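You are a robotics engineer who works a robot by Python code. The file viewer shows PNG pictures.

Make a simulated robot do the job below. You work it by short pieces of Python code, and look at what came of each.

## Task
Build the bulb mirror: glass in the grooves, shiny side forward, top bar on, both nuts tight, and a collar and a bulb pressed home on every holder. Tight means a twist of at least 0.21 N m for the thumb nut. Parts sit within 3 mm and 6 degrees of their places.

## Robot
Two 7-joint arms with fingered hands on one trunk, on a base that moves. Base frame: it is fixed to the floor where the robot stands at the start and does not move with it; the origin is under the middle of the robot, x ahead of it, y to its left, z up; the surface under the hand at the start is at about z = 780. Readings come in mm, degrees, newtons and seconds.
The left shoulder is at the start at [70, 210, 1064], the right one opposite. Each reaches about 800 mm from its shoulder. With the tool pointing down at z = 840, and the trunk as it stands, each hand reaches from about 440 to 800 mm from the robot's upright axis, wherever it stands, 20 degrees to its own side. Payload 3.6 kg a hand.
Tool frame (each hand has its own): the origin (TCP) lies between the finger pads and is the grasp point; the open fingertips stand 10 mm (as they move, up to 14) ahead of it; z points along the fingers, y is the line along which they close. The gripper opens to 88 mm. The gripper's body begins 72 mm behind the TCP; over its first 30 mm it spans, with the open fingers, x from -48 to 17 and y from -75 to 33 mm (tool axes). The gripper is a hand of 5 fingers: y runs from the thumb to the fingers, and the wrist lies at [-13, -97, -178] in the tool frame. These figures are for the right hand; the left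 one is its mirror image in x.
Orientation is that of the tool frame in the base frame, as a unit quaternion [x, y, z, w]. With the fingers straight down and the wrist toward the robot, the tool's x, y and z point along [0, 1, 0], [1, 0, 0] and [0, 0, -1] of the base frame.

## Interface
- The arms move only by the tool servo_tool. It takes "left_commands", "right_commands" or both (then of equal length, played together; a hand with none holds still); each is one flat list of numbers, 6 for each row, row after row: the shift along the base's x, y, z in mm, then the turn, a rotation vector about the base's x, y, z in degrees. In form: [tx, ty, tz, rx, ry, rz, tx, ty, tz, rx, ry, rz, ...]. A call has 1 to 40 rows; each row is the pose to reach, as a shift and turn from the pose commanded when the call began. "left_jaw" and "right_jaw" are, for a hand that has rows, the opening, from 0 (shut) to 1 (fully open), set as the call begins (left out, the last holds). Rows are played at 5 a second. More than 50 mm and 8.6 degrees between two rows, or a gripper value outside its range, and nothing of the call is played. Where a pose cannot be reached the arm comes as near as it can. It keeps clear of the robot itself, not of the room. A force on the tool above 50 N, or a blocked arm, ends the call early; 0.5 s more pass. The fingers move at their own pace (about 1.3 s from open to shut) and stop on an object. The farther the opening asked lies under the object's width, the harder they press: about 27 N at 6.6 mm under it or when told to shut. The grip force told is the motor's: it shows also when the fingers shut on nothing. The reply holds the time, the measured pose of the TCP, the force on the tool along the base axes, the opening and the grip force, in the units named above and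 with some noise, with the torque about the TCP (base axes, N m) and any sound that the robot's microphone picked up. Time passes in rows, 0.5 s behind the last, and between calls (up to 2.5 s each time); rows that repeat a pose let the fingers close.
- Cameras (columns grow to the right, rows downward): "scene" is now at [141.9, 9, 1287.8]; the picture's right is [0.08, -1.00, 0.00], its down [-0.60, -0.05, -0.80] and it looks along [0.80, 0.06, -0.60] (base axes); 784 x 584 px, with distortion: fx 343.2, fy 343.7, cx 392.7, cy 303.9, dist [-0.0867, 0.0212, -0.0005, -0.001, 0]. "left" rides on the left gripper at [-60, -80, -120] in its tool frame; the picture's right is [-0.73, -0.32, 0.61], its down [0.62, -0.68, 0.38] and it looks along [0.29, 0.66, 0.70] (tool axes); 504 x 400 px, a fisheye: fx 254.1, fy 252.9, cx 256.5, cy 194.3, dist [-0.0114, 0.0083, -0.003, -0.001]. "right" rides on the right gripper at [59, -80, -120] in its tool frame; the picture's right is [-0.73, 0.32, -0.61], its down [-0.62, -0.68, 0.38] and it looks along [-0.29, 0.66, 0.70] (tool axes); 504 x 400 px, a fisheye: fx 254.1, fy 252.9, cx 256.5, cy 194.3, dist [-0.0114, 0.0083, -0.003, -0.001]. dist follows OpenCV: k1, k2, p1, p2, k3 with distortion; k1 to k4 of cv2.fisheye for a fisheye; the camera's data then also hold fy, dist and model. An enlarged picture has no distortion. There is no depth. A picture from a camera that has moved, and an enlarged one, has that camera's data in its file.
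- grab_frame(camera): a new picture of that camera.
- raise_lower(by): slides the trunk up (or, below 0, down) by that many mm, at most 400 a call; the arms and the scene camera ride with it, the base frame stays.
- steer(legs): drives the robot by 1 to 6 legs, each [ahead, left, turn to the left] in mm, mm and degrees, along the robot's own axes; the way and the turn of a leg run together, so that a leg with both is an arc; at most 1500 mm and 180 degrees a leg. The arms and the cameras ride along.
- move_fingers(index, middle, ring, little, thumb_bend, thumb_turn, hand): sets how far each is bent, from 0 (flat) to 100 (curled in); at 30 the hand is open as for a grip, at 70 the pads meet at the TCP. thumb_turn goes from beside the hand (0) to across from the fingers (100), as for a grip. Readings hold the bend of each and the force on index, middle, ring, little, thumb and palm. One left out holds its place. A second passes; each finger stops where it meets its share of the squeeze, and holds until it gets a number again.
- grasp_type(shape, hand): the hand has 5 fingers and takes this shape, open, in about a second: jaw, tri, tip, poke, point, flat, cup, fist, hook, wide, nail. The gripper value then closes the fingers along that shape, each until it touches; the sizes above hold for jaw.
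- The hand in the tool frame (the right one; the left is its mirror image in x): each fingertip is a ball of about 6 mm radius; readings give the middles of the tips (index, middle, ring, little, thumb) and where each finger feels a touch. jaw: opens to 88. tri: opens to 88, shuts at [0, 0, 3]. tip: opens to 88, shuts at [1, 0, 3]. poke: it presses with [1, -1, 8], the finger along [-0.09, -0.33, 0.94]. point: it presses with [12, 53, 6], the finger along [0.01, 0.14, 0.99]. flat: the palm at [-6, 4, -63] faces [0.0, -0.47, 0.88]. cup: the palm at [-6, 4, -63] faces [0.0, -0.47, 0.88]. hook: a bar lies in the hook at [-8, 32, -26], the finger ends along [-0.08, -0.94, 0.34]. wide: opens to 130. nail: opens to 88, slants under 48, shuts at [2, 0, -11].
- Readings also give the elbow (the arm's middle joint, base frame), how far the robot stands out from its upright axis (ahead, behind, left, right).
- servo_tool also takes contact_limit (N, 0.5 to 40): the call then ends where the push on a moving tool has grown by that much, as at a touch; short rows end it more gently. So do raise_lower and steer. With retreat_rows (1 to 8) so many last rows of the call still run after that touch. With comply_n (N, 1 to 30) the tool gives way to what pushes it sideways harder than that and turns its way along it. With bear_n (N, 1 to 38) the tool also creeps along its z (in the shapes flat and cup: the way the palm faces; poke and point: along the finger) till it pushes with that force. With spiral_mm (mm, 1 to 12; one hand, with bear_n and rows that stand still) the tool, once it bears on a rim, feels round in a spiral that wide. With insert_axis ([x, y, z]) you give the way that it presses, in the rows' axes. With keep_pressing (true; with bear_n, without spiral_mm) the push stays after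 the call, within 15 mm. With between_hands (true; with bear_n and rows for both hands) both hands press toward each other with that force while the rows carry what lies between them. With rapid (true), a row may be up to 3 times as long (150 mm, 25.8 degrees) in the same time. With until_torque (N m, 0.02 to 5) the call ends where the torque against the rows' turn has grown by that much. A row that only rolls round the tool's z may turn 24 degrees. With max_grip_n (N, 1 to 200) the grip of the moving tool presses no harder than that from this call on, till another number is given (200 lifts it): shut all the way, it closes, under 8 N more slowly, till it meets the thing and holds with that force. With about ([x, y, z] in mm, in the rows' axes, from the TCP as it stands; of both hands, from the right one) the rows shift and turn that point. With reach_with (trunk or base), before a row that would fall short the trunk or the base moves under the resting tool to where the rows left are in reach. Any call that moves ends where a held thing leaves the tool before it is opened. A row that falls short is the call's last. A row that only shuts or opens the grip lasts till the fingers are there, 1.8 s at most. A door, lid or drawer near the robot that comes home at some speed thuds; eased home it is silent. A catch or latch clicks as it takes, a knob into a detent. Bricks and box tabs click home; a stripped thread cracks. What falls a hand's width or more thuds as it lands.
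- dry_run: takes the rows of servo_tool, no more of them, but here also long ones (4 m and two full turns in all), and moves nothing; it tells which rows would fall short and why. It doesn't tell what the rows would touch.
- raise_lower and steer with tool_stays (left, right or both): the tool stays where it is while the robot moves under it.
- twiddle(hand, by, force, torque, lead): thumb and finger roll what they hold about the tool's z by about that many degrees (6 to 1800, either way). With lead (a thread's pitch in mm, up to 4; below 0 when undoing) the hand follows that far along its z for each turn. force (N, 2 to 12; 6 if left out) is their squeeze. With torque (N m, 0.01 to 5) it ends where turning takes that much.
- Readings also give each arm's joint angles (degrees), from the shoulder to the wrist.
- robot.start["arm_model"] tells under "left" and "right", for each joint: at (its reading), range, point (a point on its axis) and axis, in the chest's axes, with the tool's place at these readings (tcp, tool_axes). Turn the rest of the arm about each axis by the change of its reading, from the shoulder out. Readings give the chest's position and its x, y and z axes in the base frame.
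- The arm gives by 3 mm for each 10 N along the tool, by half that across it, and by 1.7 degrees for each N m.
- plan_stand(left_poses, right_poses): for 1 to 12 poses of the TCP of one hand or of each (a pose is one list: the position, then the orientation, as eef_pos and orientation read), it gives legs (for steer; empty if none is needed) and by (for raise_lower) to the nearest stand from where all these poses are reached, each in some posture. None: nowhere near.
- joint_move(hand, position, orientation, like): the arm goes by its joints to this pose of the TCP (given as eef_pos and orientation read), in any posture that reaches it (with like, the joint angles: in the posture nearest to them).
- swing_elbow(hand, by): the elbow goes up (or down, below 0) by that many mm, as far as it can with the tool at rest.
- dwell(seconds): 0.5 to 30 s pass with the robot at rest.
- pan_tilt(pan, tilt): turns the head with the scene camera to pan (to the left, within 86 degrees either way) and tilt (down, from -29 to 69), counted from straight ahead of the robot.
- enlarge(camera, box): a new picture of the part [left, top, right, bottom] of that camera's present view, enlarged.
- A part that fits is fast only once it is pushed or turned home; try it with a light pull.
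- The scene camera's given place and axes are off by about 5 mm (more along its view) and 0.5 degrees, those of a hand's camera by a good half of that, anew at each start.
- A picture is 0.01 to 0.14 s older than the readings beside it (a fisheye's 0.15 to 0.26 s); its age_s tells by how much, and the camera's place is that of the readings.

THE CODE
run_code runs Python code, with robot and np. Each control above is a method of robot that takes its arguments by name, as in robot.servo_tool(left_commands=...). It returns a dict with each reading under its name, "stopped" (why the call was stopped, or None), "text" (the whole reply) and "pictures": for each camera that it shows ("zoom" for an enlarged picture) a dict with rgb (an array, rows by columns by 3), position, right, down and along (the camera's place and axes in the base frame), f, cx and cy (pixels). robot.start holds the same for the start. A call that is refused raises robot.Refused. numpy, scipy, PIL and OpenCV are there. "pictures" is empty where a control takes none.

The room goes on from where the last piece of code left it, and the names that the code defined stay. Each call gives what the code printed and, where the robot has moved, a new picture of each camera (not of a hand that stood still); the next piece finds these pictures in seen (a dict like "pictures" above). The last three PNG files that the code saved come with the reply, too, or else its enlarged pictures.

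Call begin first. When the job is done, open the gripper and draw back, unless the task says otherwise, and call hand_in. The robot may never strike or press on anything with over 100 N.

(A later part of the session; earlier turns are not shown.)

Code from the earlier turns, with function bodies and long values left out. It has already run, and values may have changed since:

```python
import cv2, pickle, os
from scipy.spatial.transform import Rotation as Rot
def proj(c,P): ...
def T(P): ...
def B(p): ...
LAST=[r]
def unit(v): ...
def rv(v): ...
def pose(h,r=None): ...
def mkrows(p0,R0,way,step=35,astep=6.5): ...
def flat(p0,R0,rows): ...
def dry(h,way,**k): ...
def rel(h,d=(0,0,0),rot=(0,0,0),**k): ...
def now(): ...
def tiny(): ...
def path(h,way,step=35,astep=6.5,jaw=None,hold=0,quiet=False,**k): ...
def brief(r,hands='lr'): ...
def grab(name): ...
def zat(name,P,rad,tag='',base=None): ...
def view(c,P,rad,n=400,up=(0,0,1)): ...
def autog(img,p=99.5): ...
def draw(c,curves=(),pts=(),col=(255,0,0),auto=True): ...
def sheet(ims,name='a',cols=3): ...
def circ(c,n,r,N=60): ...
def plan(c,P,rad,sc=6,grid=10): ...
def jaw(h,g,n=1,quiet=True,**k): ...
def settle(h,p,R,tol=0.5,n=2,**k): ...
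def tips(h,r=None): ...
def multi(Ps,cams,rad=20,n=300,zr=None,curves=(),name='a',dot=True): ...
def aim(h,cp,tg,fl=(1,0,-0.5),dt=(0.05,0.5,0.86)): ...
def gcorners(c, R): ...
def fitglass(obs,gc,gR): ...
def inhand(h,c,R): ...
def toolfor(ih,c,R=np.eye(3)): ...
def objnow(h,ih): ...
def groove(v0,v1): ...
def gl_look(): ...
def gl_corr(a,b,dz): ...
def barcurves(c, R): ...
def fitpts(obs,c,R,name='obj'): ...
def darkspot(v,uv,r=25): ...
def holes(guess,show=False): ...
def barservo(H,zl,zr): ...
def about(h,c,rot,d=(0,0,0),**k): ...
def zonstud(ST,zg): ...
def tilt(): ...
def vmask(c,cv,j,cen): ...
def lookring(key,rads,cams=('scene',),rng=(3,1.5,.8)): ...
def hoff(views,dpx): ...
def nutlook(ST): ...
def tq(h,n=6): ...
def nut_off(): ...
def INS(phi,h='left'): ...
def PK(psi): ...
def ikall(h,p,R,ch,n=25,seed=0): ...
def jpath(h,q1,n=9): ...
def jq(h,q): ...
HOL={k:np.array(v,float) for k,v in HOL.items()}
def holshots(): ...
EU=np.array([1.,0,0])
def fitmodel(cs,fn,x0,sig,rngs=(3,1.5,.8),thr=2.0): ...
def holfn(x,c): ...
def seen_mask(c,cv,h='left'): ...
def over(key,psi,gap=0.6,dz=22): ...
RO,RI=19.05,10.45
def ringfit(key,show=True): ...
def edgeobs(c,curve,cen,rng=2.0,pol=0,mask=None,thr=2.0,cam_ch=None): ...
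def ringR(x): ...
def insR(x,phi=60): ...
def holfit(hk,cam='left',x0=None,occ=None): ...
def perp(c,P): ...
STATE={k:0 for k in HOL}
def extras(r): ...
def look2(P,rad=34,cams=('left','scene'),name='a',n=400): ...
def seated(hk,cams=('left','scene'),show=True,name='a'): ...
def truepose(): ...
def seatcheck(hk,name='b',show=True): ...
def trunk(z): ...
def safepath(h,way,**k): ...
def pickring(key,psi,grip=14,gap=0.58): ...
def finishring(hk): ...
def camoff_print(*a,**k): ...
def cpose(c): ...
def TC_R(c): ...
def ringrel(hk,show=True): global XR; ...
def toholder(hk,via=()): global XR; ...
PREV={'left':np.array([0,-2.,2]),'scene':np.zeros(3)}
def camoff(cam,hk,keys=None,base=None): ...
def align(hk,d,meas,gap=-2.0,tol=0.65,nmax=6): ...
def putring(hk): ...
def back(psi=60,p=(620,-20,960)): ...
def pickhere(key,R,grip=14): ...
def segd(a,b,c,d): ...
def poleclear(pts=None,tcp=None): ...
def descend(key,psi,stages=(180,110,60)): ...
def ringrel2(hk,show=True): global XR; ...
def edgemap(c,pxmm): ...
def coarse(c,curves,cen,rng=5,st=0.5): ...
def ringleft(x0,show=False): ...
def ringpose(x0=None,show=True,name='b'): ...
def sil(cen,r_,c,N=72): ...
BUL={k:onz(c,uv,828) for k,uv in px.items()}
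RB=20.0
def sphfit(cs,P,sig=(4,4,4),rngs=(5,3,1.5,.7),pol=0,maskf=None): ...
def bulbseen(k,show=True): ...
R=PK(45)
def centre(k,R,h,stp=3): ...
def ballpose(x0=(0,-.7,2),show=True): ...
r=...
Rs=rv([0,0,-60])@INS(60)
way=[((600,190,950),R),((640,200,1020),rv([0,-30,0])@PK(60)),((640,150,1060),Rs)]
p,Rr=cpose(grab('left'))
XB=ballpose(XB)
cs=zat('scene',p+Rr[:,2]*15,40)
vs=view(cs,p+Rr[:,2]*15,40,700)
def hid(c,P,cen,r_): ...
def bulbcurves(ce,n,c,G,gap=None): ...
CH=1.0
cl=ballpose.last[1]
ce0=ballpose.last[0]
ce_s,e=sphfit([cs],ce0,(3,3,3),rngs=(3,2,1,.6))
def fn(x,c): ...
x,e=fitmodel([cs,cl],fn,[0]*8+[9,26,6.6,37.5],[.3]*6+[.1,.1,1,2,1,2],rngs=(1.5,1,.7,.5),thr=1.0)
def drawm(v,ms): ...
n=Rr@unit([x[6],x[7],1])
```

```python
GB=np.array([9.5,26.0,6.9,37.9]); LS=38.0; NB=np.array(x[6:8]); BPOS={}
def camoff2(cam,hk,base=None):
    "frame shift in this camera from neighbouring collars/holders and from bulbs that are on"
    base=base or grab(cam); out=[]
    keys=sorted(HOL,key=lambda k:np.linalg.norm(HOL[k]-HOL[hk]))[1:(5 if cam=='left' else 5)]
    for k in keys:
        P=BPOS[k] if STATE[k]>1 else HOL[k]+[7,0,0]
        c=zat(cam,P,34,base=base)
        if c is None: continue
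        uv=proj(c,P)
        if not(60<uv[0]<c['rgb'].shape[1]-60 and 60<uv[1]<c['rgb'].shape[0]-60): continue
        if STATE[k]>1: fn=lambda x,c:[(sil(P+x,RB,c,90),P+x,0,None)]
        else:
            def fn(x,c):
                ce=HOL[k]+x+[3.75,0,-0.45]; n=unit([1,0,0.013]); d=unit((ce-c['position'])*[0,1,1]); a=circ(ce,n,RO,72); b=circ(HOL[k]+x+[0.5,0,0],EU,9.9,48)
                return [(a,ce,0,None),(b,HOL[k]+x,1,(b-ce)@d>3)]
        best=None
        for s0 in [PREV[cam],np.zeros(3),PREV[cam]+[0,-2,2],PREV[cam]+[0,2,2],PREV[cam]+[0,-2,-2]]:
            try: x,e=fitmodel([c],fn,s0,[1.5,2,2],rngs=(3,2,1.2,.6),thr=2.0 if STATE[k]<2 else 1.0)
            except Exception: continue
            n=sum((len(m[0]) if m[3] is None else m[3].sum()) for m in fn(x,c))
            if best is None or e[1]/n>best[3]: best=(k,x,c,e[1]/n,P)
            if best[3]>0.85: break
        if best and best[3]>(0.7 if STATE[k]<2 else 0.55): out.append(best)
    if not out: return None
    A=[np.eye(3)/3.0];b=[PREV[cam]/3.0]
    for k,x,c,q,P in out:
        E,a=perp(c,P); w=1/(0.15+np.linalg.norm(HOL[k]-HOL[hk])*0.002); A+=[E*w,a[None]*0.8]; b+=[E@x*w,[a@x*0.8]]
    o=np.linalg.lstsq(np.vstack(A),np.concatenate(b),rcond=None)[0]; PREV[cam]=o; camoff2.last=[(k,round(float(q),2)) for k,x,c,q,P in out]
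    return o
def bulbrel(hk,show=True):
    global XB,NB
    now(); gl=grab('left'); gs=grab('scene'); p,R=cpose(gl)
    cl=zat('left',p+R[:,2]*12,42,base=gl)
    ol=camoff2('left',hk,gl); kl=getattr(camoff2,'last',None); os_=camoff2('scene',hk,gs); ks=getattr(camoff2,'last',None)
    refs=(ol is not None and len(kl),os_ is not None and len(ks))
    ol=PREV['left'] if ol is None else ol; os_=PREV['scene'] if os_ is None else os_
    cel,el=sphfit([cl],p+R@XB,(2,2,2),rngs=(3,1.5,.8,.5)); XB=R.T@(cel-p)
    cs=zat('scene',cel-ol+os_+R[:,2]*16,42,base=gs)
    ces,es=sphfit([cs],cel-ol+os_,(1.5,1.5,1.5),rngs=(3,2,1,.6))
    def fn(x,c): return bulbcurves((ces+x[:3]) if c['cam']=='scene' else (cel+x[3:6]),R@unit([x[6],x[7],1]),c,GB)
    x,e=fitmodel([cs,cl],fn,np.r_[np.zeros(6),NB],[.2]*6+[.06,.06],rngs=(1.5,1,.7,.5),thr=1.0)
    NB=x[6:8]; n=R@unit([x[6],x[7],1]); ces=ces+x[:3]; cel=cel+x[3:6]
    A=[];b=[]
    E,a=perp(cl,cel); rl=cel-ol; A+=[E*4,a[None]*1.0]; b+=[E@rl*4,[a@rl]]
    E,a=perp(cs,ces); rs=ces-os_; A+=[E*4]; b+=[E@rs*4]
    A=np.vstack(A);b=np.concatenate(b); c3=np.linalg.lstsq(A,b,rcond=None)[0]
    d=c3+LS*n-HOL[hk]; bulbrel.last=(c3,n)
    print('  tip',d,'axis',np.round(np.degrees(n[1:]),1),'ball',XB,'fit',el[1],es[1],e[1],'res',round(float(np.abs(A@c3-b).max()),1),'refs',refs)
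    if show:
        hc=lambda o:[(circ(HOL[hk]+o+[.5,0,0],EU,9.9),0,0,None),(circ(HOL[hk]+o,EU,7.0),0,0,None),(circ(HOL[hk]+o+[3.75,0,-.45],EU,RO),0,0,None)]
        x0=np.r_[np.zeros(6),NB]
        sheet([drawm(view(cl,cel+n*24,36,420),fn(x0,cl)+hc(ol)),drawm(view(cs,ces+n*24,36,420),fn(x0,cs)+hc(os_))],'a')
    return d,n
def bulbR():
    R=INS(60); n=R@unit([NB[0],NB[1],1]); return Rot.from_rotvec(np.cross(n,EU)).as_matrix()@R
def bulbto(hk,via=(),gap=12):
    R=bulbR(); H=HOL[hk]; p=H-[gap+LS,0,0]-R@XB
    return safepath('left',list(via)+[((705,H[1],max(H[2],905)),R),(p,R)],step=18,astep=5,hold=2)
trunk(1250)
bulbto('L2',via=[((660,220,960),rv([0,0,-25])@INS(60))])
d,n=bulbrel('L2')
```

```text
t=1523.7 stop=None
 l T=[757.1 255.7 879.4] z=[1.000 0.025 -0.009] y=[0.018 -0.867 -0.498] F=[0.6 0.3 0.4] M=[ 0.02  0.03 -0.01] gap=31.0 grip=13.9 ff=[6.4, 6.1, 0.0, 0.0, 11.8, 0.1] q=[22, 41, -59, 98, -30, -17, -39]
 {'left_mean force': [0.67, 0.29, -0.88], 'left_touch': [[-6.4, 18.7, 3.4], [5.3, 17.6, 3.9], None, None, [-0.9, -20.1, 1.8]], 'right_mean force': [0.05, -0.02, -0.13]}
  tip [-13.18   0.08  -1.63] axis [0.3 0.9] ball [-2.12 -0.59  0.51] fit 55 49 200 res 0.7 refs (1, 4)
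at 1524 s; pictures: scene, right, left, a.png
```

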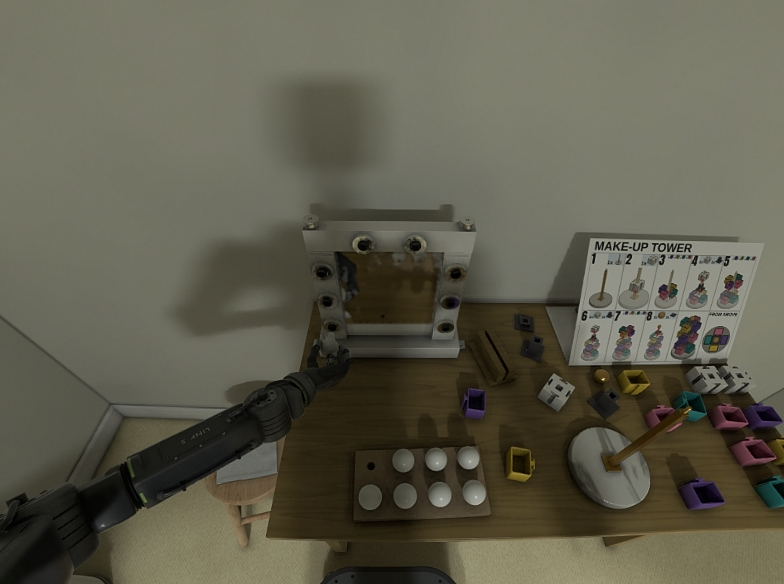

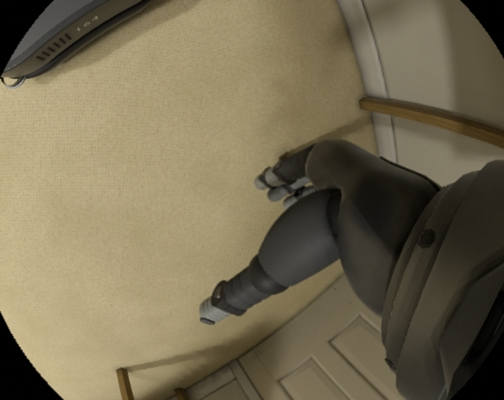

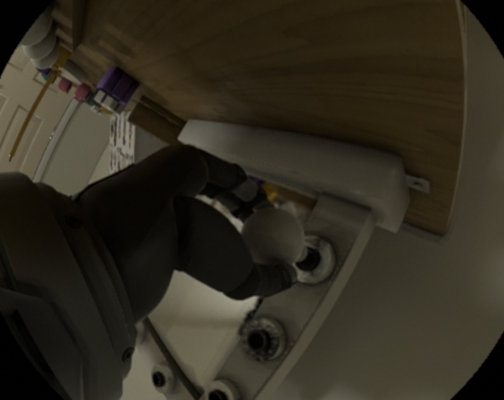

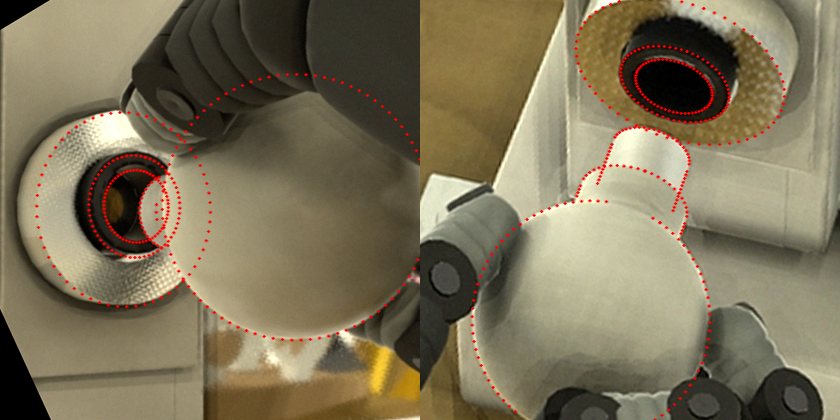

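```python
hk='L2'
dR=Rot.from_rotvec(np.cross(n,EU)).as_matrix(); p,R=pose('left'); f=R@XB+LS*n
r=path('left',[(p+f-dR@f+np.array([-3.0,0,0])-d,dR@R)],step=2,astep=1,hold=2,contact_limit=3,quiet=True)
d,n=bulbrel(hk); d=align(hk,d,bulbrel,tol=0.55)
assert np.linalg.norm(d[1:])<0.9
u0=pose('left')[0][0]
r=rel('left',(-d[0]+7,-d[1]*.4,-d[2]*.4),step=0.5,hold=2,contact_limit=4)
print('moved',pose('left')[0][0]-u0); d,n=bulbrel(hk)
```

```text
tip [-2.51 -1.64  1.59] axis [0.3 0.3] ball [-1.9  -0.5   0.02] fit 55 59 215 res 1.3 refs (1, 4)
  tip [-1.02  0.48  0.58] axis [0.3 0.2] ball [-1.97 -0.68 -0.28] fit 58 59 220 res 1.0 refs (1, 4)
  tip [-2.57  0.68  0.54] axis [0.2 0.2] ball [-2.   -0.81 -0.46] fit 56 59 212 res 1.7 refs (1, 4)
  tip [-1.9   0.18 -0.66] axis [0.4 0.2] ball [-1.96 -0.63 -0.24] fit 58 61 211 res 1.8 refs (1, 4)
  tip [-1.92  0.21 -0.57] axis [0.4 0.2] ball [-1.96 -0.63 -0.24] fit 60 59 221 res 1.6 refs (1, 4)
  tip [-3.2  -0.15 -0.17] axis [0.3 0.1] ball [-1.97 -0.69 -0.29] fit 60 61 218 res 1.6 refs (1, 4)
t=1538.3 stop=None
 l T=[778.7 256.1 883. ] z=[0.999 0.019 -0.030] y=[0.002 -0.867 -0.498] F=[-0.6 -0.6 -0.5] M=[0.   0.   0.01] gap=31.1 grip=14.4 ff=[6.8, 6.2, 0.0, 0.0, 12.7, 0.0] q=[28, 41, -62, 95, -25, -16, -40]
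 {'left_mean force': [-0.37, -0.11, 0.01], 'left_touch': [[-7.2, 19.4, 3.2], [6.1, 17.6, 3.0], None, None, [0.1, -20.3, 1.9]], 'right_mean force': [-0.07, 0.1, -0.16]}
moved 11.761388692480978
  tip [7.9  0.08 0.92] axis [0.1 0.7] ball [-1.89 -0.79 -0.48] fit 53 51 190 res 1.7 refs (1, 4)
at 1539 s; pictures: scene, left, a.png
```

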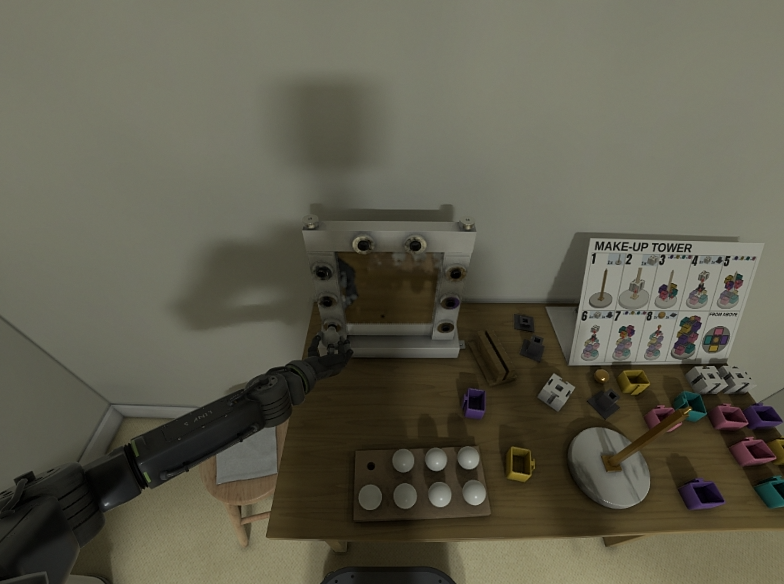

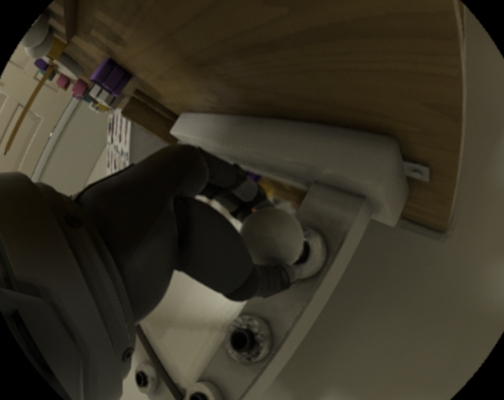

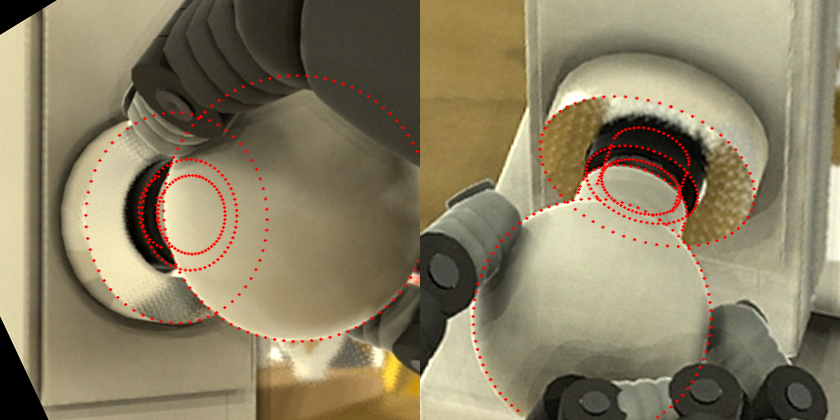

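```python
def pushlog(n,st=1.0,fmax=14):
    for i in range(n):
        r=robot.servo_tool(left_commands=(list(B([st,0,0]))+[0,0,0])*3); LAST[0]=r
        F=T(r['left_mean force']); print(i,np.round(pose('left')[0]-HOL[hk],1),np.round(F,1),r['left_finger forces'],extras(r),r['stopped'])
        if abs(F[0])>fmax or r['stopped']: break
    return r
r=pushlog(12,1.0,12); d,n=bulbrel(hk)
```

```text
0 [-27.1  -2.5   2.2] [ 0.2 -0.1 -0.3] [6.8, 6.0, 0.1, 0.0, 12.8, 0.0] {} None
1 [-28.2  -3.2   2.7] [-0.3  0.7 -0. ] [6.8, 6.1, 0.1, 0.1, 12.9, 0.2] {} None
2 [-26.9  -2.8   1.8] [ 0.  -0.2 -0.2] [7.0, 5.5, 0.0, 0.0, 12.4, 0.0] {} None
3 [-26.9  -2.8   1.8] [ 0.5  0.  -0.2] [7.0, 5.7, 0.1, 0.0, 12.5, 0.1] {} None
4 [-25.7  -2.1   2.9] [-0.8  0.2 -0.1] [6.6, 5.6, 0.1, 0.0, 12.4, 0.0] {} None
5 [-25.7  -2.    2.8] [-3.5  1.3  1.7] [5.9, 5.8, 0.0, 0.0, 13.4, 0.0] {'heard': 'snap'} None
6 [-25.5  -2.    2.8] [-5.1  1.6  0.9] [5.8, 5.7, 0.0, 0.0, 13.2, 0.0] {} None
7 [-25.2  -2.    2.8] [-6.9  1.2  0.6] [5.7, 5.6, 0.0, 0.0, 13.0, 0.0] {} None
8 [-24.1  -3.    3.1] [-8.1  1.5 -0.1] [5.5, 5.7, 0.1, 0.1, 12.6, 0.1] {} None
9 [-21.2  -2.6   2.8] [-5.5  1.4  0.8] [4.8, 4.1, 0.0, 0.0, 10.0, 0.1] {} None
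10 [-18.7  -1.5   4. ] [-2.1  0.9  1.5] [5.7, 4.5, 0.1, 0.1, 11.2, 0.1] {} None
11 [-18.2  -1.7   3.9] [-0.5  0.6  1.6] [5.6, 4.3, 0.0, 0.0, 11.5, 0.0] {} None
  tip [17.96 -1.81  1.08] axis [0.9 1.9] ball [-1.89  1.47 -0.82] fit 35 31 146 res 2.2 refs (1, 4)
at 1548 s; pictures: scene, left, a.png
```

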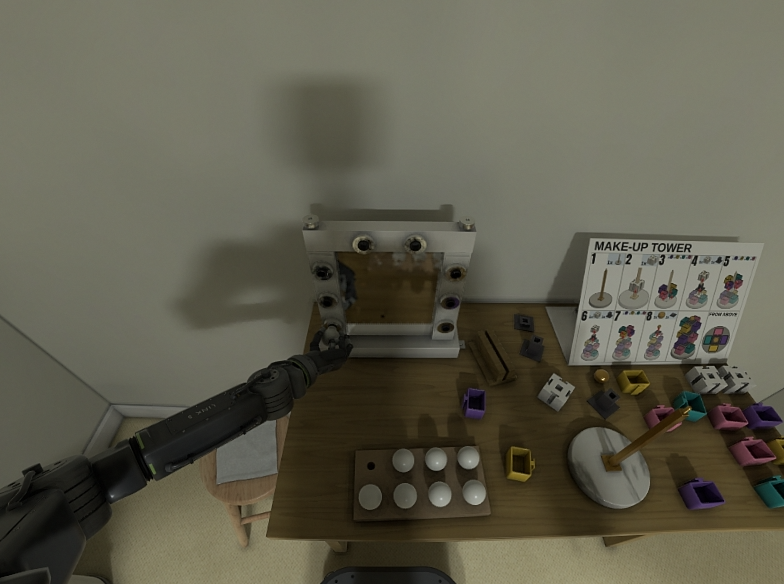

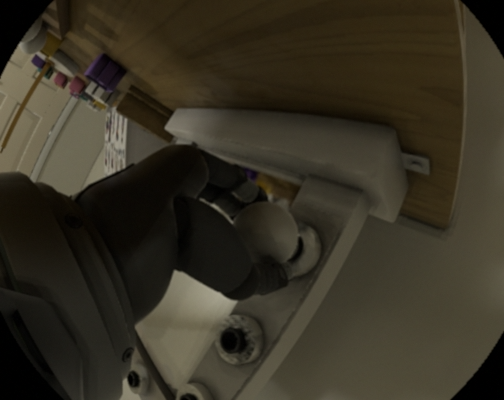

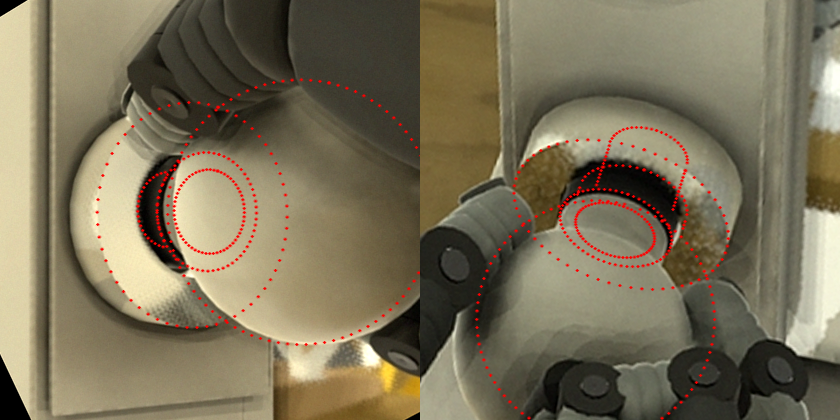

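```python
p0,R0=pose('left')
r=robot.servo_tool(left_commands=flat(p0,R0,mkrows(p0,R0,[(p0+[-5,0,0],R0)],0.5)),contact_limit=3); brief(r,'l')
r=now(); print('pull',T(r['left_mean force']),pose('left')[0]-p0)
r=jaw('left',0.64,3); r=rel('left',(-55,0,0),step=4,hold=2,quiet=True)
def bulbcheck(hk,cams=('scene','left'),show=True,name='b'):
    now(); P=HOL[hk]-[26,0,0]; A=[];b=[];ims=[];fits=[]
    for cam in cams:
        g=grab(cam); o=camoff2(cam,hk,g); o=PREV[cam] if o is None else o
        c=zat(cam,P+o+[10,0,0],44,base=g)
        if c is None: continue
        # the holder's own collar gives the local shift too
        x,e=sphfit([c],P+o,(2,2,2),rngs=(4,2,1,.6)); E,a=perp(c,x); fits.append(e[1])
        A+=[E*4,a[None]*.7]; b+=[E@(x-o)*4,[a@(x-o)*.7]]
        ims.append(drawm(view(c,P+o+[14,0,0],36,360),[(sil(x,RB,c,60),0,0,None),(circ(HOL[hk]+o+[3.75,0,-.45],EU,RO),0,0,None)]))
    c3=np.linalg.lstsq(np.vstack(A),np.concatenate(b),rcond=None)[0]
    print(hk,'bulb off its place by',c3-P,'fits',fits)
    if show: sheet(ims,name)
    return c3,ims
c3,_=bulbcheck('L2')
```

```text
t=1550.0 stop=stopped in row 7 (left hand): the force on the tool changed by as much as was asked; the commanded pose now lies on the row's line, as far along as the tool got
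 l T=[789.4 255.3 882.5] z=[0.999 0.019 -0.029] y=[0.002 -0.866 -0.500] F=[-0.1 -0.4  4. ] M=[ 0.02 -0.03  0.01] gap=26.1 grip=14.2 ff=[6.8, 4.9, 0.0, 0.0, 12.4, 0.1] q=[30, 40, -63, 92, -24, -15, -40]
 {'left_touch': [[-7.4, 16.5, 1.6], [5.9, 14.4, 1.0], None, None, [-1.5, -17.7, -0.8]], 'stopped in row 7 (left hand)': "the force on the tool changed by as much as was asked; the commanded pose now lies on the row's line, as far along as the tool got"}
pull [-0.04 -0.94  3.36] [-0.13  0.25  0.2 ]
L2 bulb off its place by [-1.03  0.13  0.93] fits [75, 82]
at 1557 s; pictures: scene, left, b.png
```

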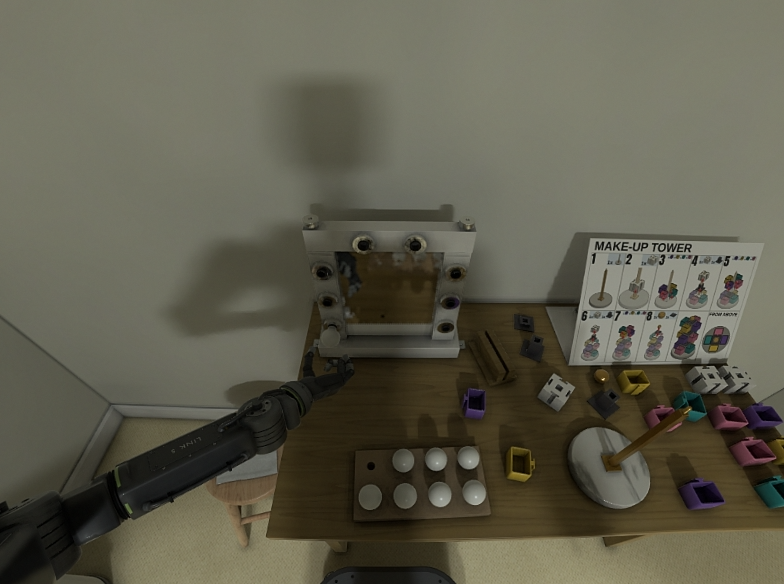

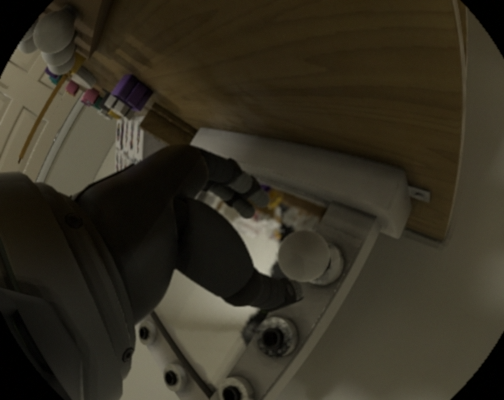

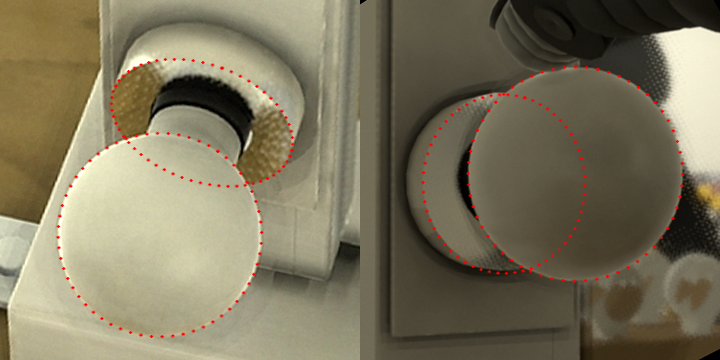

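```python
def regrip(hk):
    for h in (18,0):
        now(); gl=grab('left'); p,R=cpose(gl); P=HOL[hk]-[26,0,0]+PREV['left']; c=zat('left',P,42,base=gl); x,e=sphfit([c],P,(2,2,2),rngs=(4,2,1,.6))
        d=x-R@np.array([0,-.7,2.0+h])-p; r=rel('left',d,step=3,hold=2,contact_limit=3,quiet=True); assert not r['stopped']
    r=jaw('left',0.0,6,max_grip_n=12); return ballpose(show=False)
print(regrip('L2')); print(T(now()['left_mean force']))
r=pushlog(8,-1.0,3.0); print(ballpose(show=False)); tiny()
```

```text
[ 0.19 -1.52  1.82]
[ 0.45 -0.65  0.19]
0 [-29.8  -1.7   0.8] [2.1 0.6 0.9] [4.6, 5.9, 0.1, 0.1, 11.4, 0.0] {} None
1 [-30.   -1.5   0.6] [ 3.8 -0.7  1.8] [4.6, 6.4, 0.0, 0.1, 11.1, 0.0] {} None
[ 0.72 -1.3   2.83]
at 1566 s; pictures: scene, left, t.png
```

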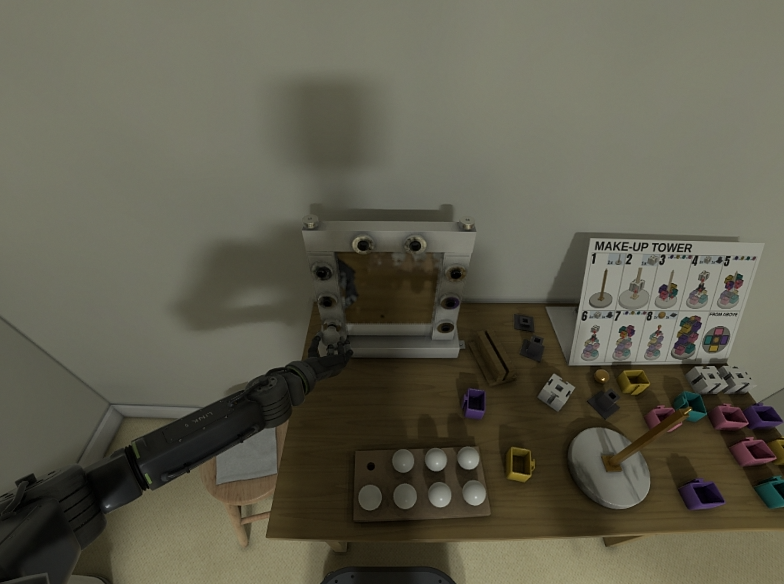

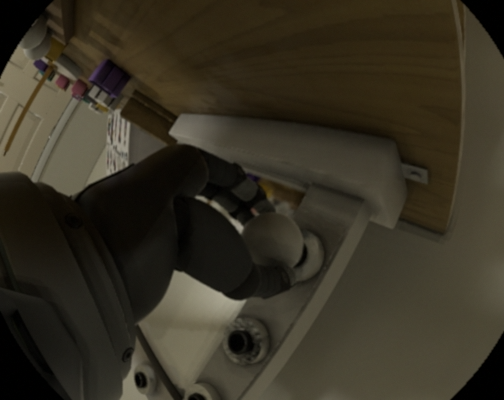

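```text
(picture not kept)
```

```python
r=rel('left',(1.5,0,0),step=1,hold=1,quiet=True); r=jaw('left',0.62,3); pg=pose('left')[0]
r=rel('left',(-45,0,0),step=4,hold=1,quiet=True)
c0,_=bulbcheck('L2',show=False)
r=jaw('left',0.02,6,max_grip_n=10); print(r['left_fingertips'])
r=rel('left',(25,0,0),step=0.8,contact_limit=3); print(pose('left')[0]-pg)
r=pushlog(12,1.2,11)
r=rel('left',(-25,0,0),step=3,hold=1,quiet=True); r=jaw('left',0.62,3); r=rel('left',(-10,0,0),step=4,hold=2,quiet=True)
c1,_=bulbcheck('L2'); print(c1-c0)
```

```text
L2 bulb off its place by [-0.88  0.14  0.75] fits [79, 79]
[[-6.8, 5.9, 3.1], [7.5, 6.6, 3.1], [20.6, -5.1, -46.1], [30.4, -6.6, -52.4], [0.2, -6.9, 2.2]]
t=1581.4 stop=stopped in row 28 (left hand): the force on the tool changed by as much as was asked; the commanded pose now lies on the row's line, as far along as the tool got
 l T=[752.8 255.3 880.6] z=[0.999 0.019 -0.029] y=[0.002 -0.866 -0.500] F=[-1.4 -1.3 -0.1] M=[ 0.03 -0.01  0.  ] gap=3.3 grip=0.1 ff=[0.1, 1.4, 0.0, 0.0, 0.1, 0.0] q=[23, 42, -60, 99, -27, -17, -40]
 {'left_touch': [None, [3.0, 5.5, 8.7], None, None, None], 'stopped in row 28 (left hand)': "the force on the tool changed by as much as was asked; the commanded pose now lies on the row's line, as far along as the tool got"}
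[-24.37  -1.27   0.3 ]
0 [-55.   -3.1   1.5] [-2.6 -0.7 -0.5] [0.0, 2.7, 0.0, 0.0, 0.1, 0.0] {} None
1 [-54.   -2.3   1.5] [-4.8 -1.1 -0.8] [0.0, 5.1, 0.0, 0.0, 0.1, 0.0] {} None
2 [-55.1  -1.6   1.1] [-6.2 -2.5 -0.1] [0.0, 7.1, 0.0, 0.0, 0.1, 0.0] {} None
3 [-54.2  -2.4   1.9] [-7.8 -2.6 -0.9] [0.1, 7.9, 0.0, 0.1, 0.2, 0.0] {} None
4 [-55.3  -3.1  -0. ] [-10.3  -1.6  -0.6] [0.0, 9.5, 0.0, 0.0, 1.6, 0.0] {} None
5 [-55.1  -3.   -0.1] [-12.1  -2.   -0.8] [0.0, 9.9, 0.0, 0.0, 2.5, 0.0] {} None
L2 bulb off its place by [-1.07  0.13  1.04] fits [82, 84]
[-0.18 -0.01  0.29]
at 1592 s; pictures: scene, left, b.png
```

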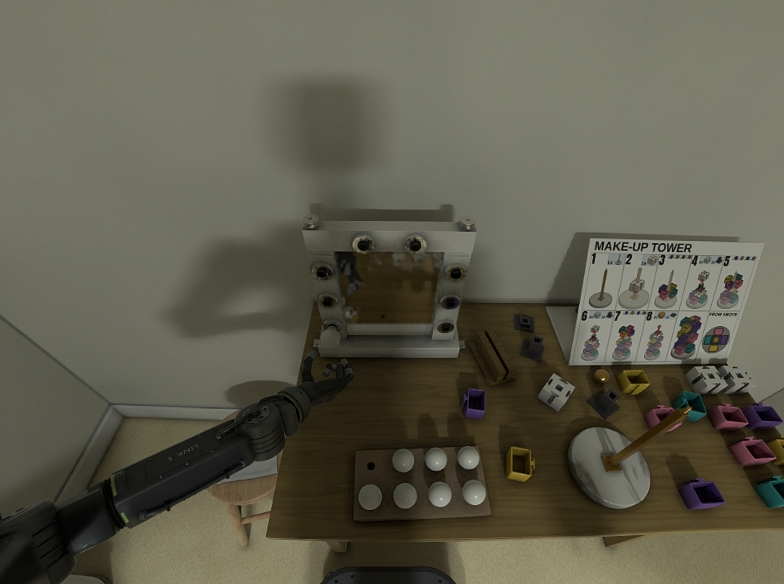

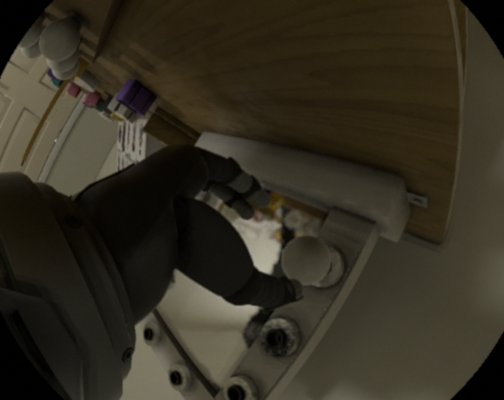

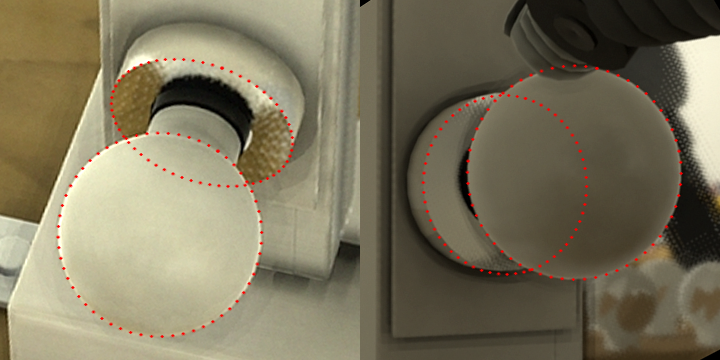

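```python
STATE['L2']=2; BPOS['L2']=HOL['L2']-[26,0,0]
def pickbulb(k,psi=45,grip=13):
    global XB,NB
    R=PK(psi); p0,R0=pose('left'); way=[]
    if R0[2,2]>-0.9: way+=[((690,p0[1],max(p0[2],930)),None),((625,(p0[1]+BUL[k][1])/2,max(950,p0[2]-40)),PK(55))]
    way+=[(BUL[k]+[25,5,105],R),(BUL[k]+[0,0,45],R)]
    safepath('left',way,step=18,astep=6,hold=2,quiet=True,jaw=0.62)
    centre(k,R,18); centre(k,R,3.0,2)
    x,e=bulbseen(k,False); p,Rr=cpose(grab('left')); xb=Rr.T@(x-p); print('before closing',xb)
    if abs(xb[0])>1.2 or abs(xb[1]+.7)>1.8 or abs(xb[2]-2.7)>1.6:
        rel('left',Rr@(xb-[0,-.7,2.7])*0.7,step=1,hold=2,quiet=True); x,e=bulbseen(k,False); p,Rr=cpose(grab('left')); xb=Rr.T@(x-p); print('before closing',xb)
    r=jaw('left',0.0,6,max_grip_n=grip)
    r=rel('left',(0,0,14),step=2,contact_limit=5,quiet=True); assert not r['stopped']
    r=rel('left',(4,0,45),step=8,hold=1,quiet=True); assert not r['stopped'] and r['left_finger_gap']>27
    XB=ballpose(xb); NB=np.zeros(2); print(r['left_finger forces'],r['left_joint angles'])
def bulbgo(hk):
    p0,R0=pose('left'); H=HOL[hk]
    bulbto(hk,via=[((max(p0[0]+45,590),p0[1]+(H[1]-p0[1])*.25,935),None),((655,p0[1]+(H[1]-p0[1])*.7,max(960,H[2]-20)),rv([0,-30,0])@PK(55))])
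    return bulbrel(hk)
r=rel('left',(-30,0,40),step=10,quiet=True)
trunk(1320)
pickbulb('f1')
d,n=bulbgo('L1')
```

```text
f1 seen [545.18 104.63 825.01] (0.03, 84, 87)
f1 seen [544.91 104.2  824.25] (0.02, 91, 91)
f1 seen [544.94 105.26 824.94] (0.03, 69, 71)
before closing [-0.15 -0.9   2.46]
ball in tool [-0.25 -1.35  2.04] (0.04, 57, 58)
[6.3, 5.3, 0.0, 0.1, 11.8, 0.0] [7.7, 20.1, -53.9, 114.8, 9.4, -65.9, 14.4]
t=1620.8 stop=None
 l T=[757.5 258.9 959.4] z=[1.000 0.003 -0.003] y=[0.001 -0.865 -0.501] F=[-0.5  0.1  0.8] M=[ 0.01 -0.01 -0.01] gap=32.4 grip=13.1 ff=[7.4, 5.4, 0.0, 0.0, 12.2, 0.0] q=[24, 43, -60, 100, -28, -16, -40]
 {'left_mean force': [0.31, 0.24, -0.37], 'left_touch': [[-6.8, 18.5, 2.8], [5.9, 18.3, 3.5], None, None, [-1.0, -21.6, 2.7]], 'right_mean force': [0.13, 0.35, 0.15]}
  tip [-9.45  3.22 -0.86] axis [0.9 0.2] ball [-0.56 -0.91  2.69] fit 57 61 211 res 0.5 refs (3, 3)
at 1621 s; pictures: scene, right, left, b.png, a.png
```

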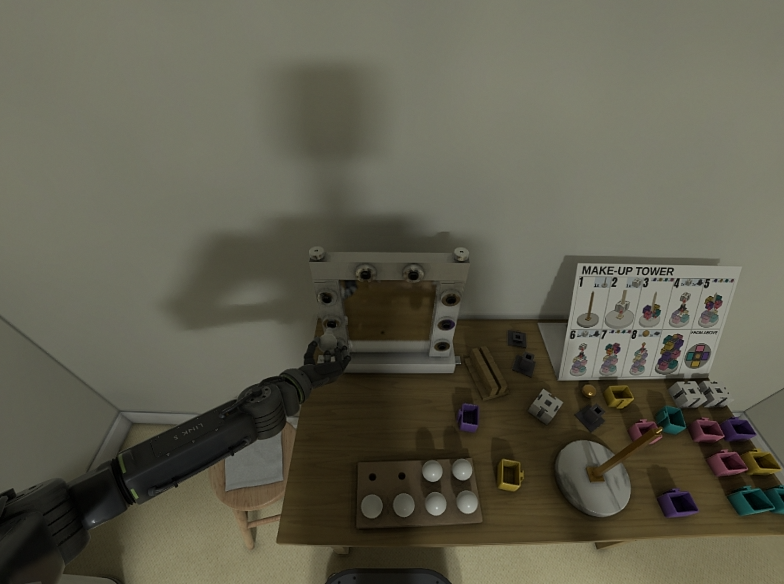

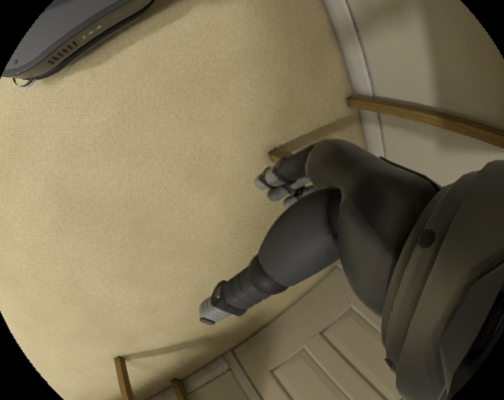

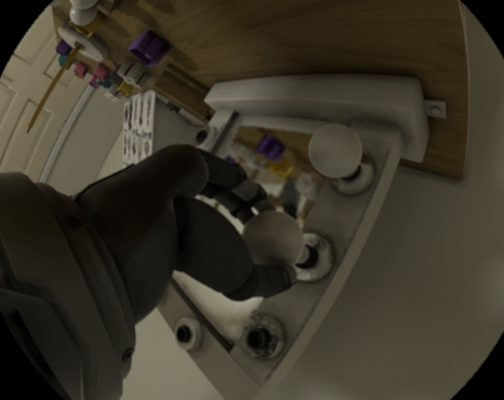

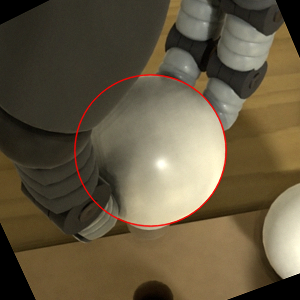

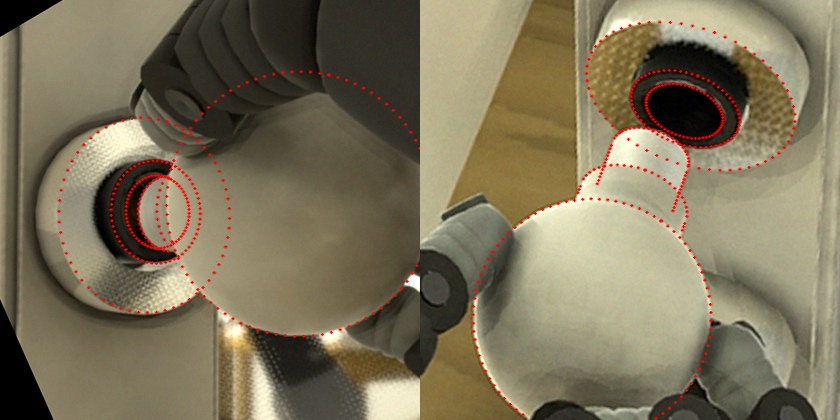

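```python
def step1(d,n=3):
    r=robot.servo_tool(left_commands=(list(B(d))+[0,0,0])*n); LAST[0]=r; return r,T(r['left_mean force'])
def seatbulb(hk):
    heard=[]
    for i in range(14):
        r,F=step1([1.0,0,0]); heard+=[r['heard']] if 'heard' in r else []
        if F[0]<-5.0 or np.hypot(F[1],F[2])>6: break
    print('pushed',np.round(F,1),'at',pose('left')[0]-HOL[hk],heard); return heard
def finishbulb(hk):
    u0=pose('left')[0][0]
    for i in range(9):
        r,F=step1([-1.2,0,0])
        if F[0]>2.2: break
    print('pull',np.round(F,1),'moved',round(pose('left')[0][0]-u0,1),extras(r))
    if F[0]<=2.2: raise RuntimeError('not fast')
    step1([1.3,0,0],1); r=jaw('left',0.64,3); r=rel('left',(-55,0,0),step=5,hold=2,quiet=True)
    c3,_=bulbcheck(hk); STATE[hk]=2; BPOS[hk]=HOL[hk]-[26,0,0]
def putbulb(hk,d,n):
    if np.linalg.norm(d-[-12,0,0])>8: raise RuntimeError('odd measure')
    dR=Rot.from_rotvec(np.cross(n,EU)).as_matrix(); p,R=pose('left'); f=R@XB+LS*n
    r=path('left',[(p+f-dR@f+np.array([-3.5,0,0])-d*[1,.85,.85],dR@R)],step=2,astep=1,hold=2,contact_limit=3,quiet=True)
    d,n=bulbrel(hk); d=align(hk,d,bulbrel,tol=0.6,gap=-2.2)
    if np.linalg.norm(d[1:])>0.9: raise RuntimeError('not aligned')
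    u0=pose('left')[0][0]
    r=rel('left',(-d[0]+7,-d[1]*.4,-d[2]*.4),step=0.6,hold=1,contact_limit=3.5,quiet=True)
    if r['stopped']: raise RuntimeError('blocked at %.1f'%(pose('left')[0][0]-u0+d[0]))
    h=seatbulb(hk)
    if 'snap' not in h: raise RuntimeError('no snap')
    finishbulb(hk)
putbulb('L1',d,n)
```

```text
tip [-3.05 -1.54  1.14] axis [-0.1  0.6] ball [-0.51 -0.78  2.89] fit 58 65 226 res 0.5 refs (3, 3)
  tip [-2.95 -0.14 -0.66] axis [-0.9  0.8] ball [-0.43 -1.24  2.59] fit 55 60 214 res 0.7 refs (3, 3)
  tip [-2.   -1.02  0.23] axis [-1.2  0.9] ball [ 0.18 -1.35  2.55] fit 58 59 216 res 0.4 refs (2, 3)
  tip [-1.96  0.28 -0.54] axis [-0.8  0.1] ball [-0.51 -1.24  2.86] fit 55 60 220 res 0.3 refs (2, 3)
  tip [-1.94  0.28 -0.53] axis [-0.8  0.1] ball [-0.51 -1.23  2.87] fit 56 61 221 res 0.3 refs (2, 3)
pushed [-6.1  1.2  1.3] at [-29.17  -2.27  -1.03] ['snap']
pull [3.9 1.2 0.8] moved -1.0 {}
Traceback (most recent call last):
  File "code157", line 30, in <module>
    putbulb('L1',d,n)
    ~~~~~~~^^^^^^^^^^
  File "code157", line 29, in putbulb
    finishbulb(hk)
    ~~~~~~~~~~^^^^
  File "code157", line 16, in finishbulb
    step1([1.3,0,0],1); r=jaw('left',0.64,3); r=rel('left',(-55,0,0),step=5,hold=2,quiet=True)
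    ~~~~~^^^^^^^^^^^^^
  File "code157", line 2, in step1
    r=robot.servo_tool(left_commands=(list(B(d))+[0,0,0])*n); LAST[0]=r; return r,T(r['left_mean force'])
                                                                                    ~^^^^^^^^^^^^^^^^^^^
KeyError: 'left_mean force'
at 1645 s; pictures: scene, left, a.png
```

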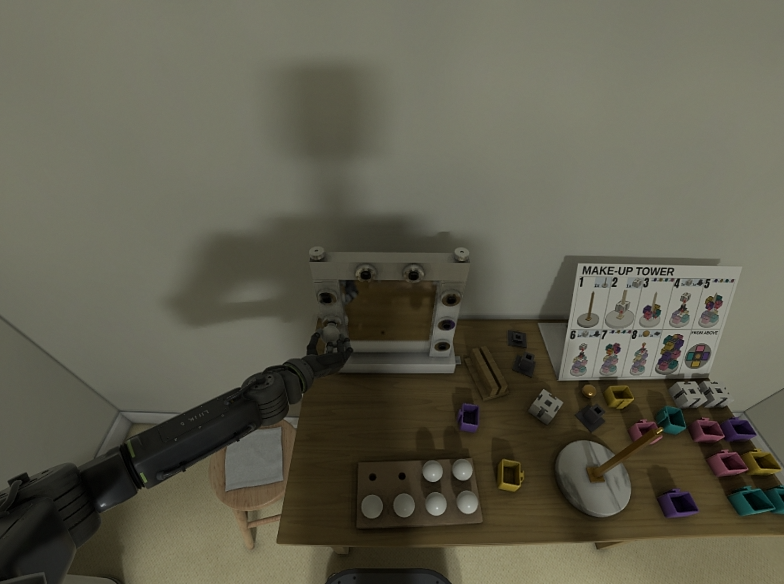

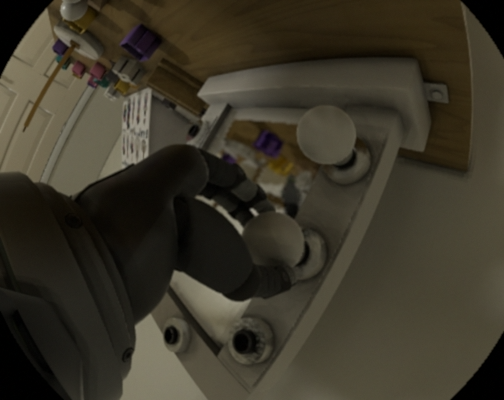

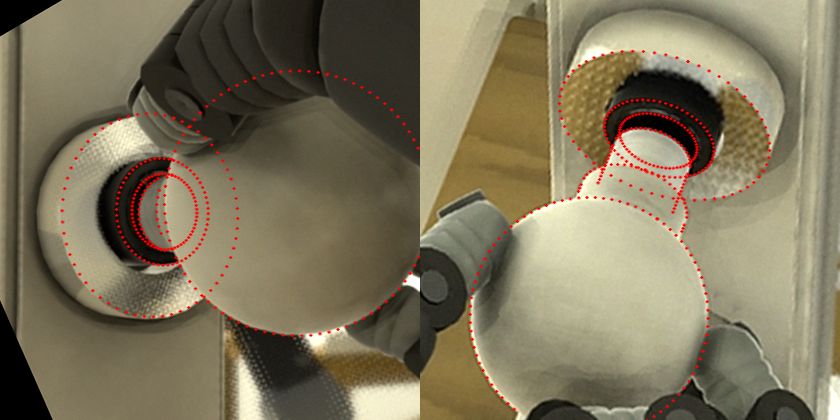

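```python
def step1(d,n=3):
    r=robot.servo_tool(left_commands=(list(B(d))+[0,0,0])*n); LAST[0]=r; return r,T(r.get('left_mean force',r['left_contact_force']))
r=jaw('left',0.64,3); r=rel('left',(-55,0,0),step=5,hold=2,quiet=True)
hk='L1'; c3,_=bulbcheck(hk,name='c'); STATE[hk]=2; BPOS[hk]=HOL[hk]-[26,0,0]
r=rel('left',(-25,0,0),step=10,quiet=True)
pickbulb('n0')
trunk(1400)
d,n=bulbgo('L0')
```

```text
L1 bulb off its place by [-0.41  0.1   0.14] fits [86, 87]
n0 seen [482.64 162.07 824.81] (0.02, 91, 91)
n0 seen [482.97 161.59 824.35] (0.03, 81, 84)
n0 seen [483.95 162.23 825.1 ] (0.03, 68, 68)
before closing [ 1.11 -1.36  3.56]
ball in tool [ 0.23 -1.88  3.28] (0.02, 54, 55)
[6.4, 5.8, 0.1, 0.0, 12.0, 0.0] [-1.1, 33.8, -54.6, 128.1, 6.4, -63.4, 19.3]
t=1680.2 stop=None
 l T=[ 755.8  257.  1040.1] z=[1.000 -0.006 -0.002] y=[-0.006 -0.861 -0.508] F=[1.3 0.  0. ] M=[-0.01 -0.01  0.04] gap=30.5 grip=13.1 ff=[6.4, 6.1, 0.0, 0.1, 11.9, 0.1] q=[26, 44, -63, 100, -30, -17, -37]
 {'left_mean force': [0.5, -0.09, -0.28], 'left_touch': [[-6.2, 17.4, 4.1], [7.1, 17.8, 3.2], None, None, [-0.2, -21.2, 2.7]], 'right_mean force': [-0.19, 0.07, 0.09]}
  tip [-10.6    0.04   0.36] axis [-0.4 -0.9] ball [ 1.43 -1.82  4.19] fit 57 71 220 res 1.5 refs (2, 2)
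at 1681 s; pictures: scene, right, left, c.png, b.png, a.png
```

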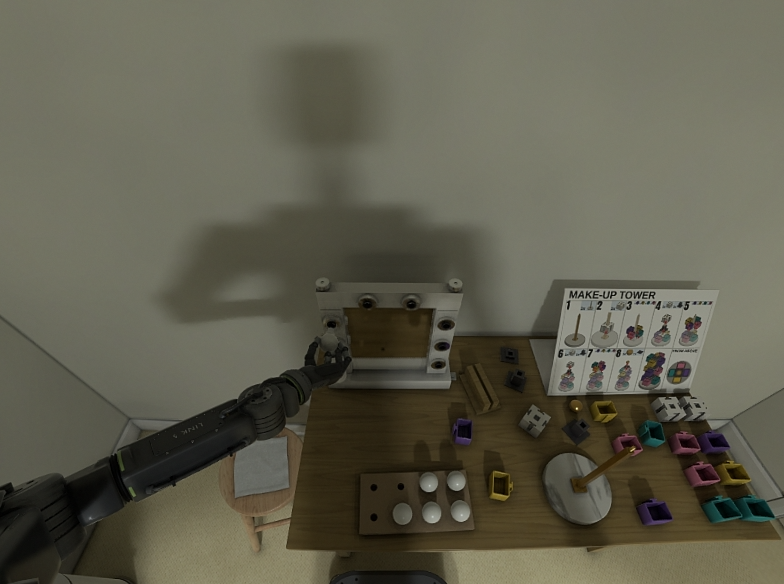

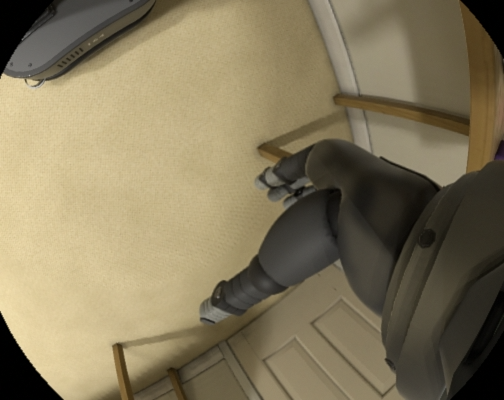

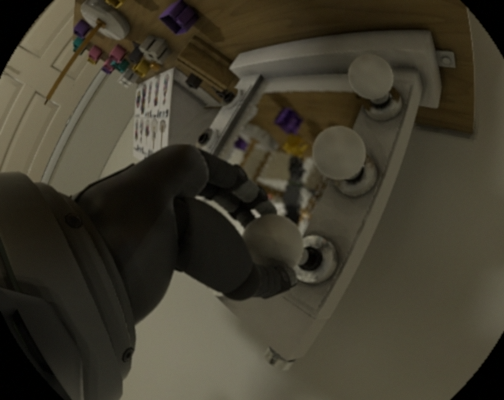

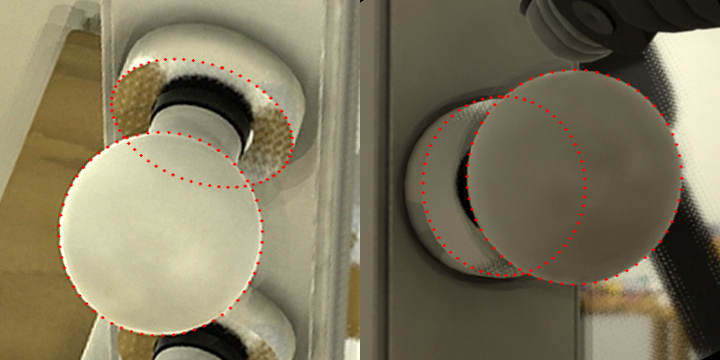

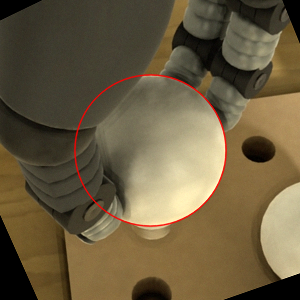

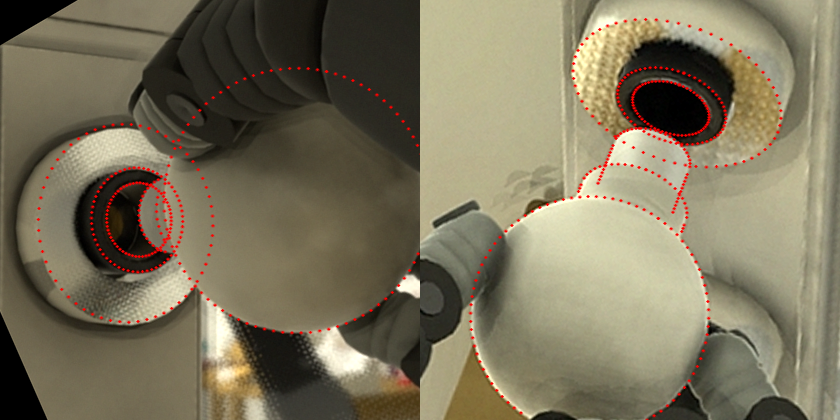

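```python
putbulb('L0',d,n)
```

```text
tip [-4.35 -1.28 -0.76] axis [-0. -0.] ball [ 1.35 -1.99  3.98] fit 56 69 219 res 0.6 refs (2, 2)
  tip [-2.37  0.62 -0.4 ] axis [-0.4 -0.2] ball [ 1.39 -2.13  4.2 ] fit 54 66 218 res 1.1 refs (2, 2)
  tip [-1.74  0.39  0.02] axis [-0.6 -0.3] ball [ 0.8  -2.28  4.22] fit 51 72 220 res 1.0 refs (2, 2)
pushed [-6.2  1.2  0.7] at [-29.68  -1.7   -1.38] ['snap']
pull [3.2 0.3 0.9] moved -1.9 {}
L0 bulb off its place by [-0.3   0.06 -0.09] fits [87, 90]
at 1706 s; pictures: scene, left, a.png, b.png
```

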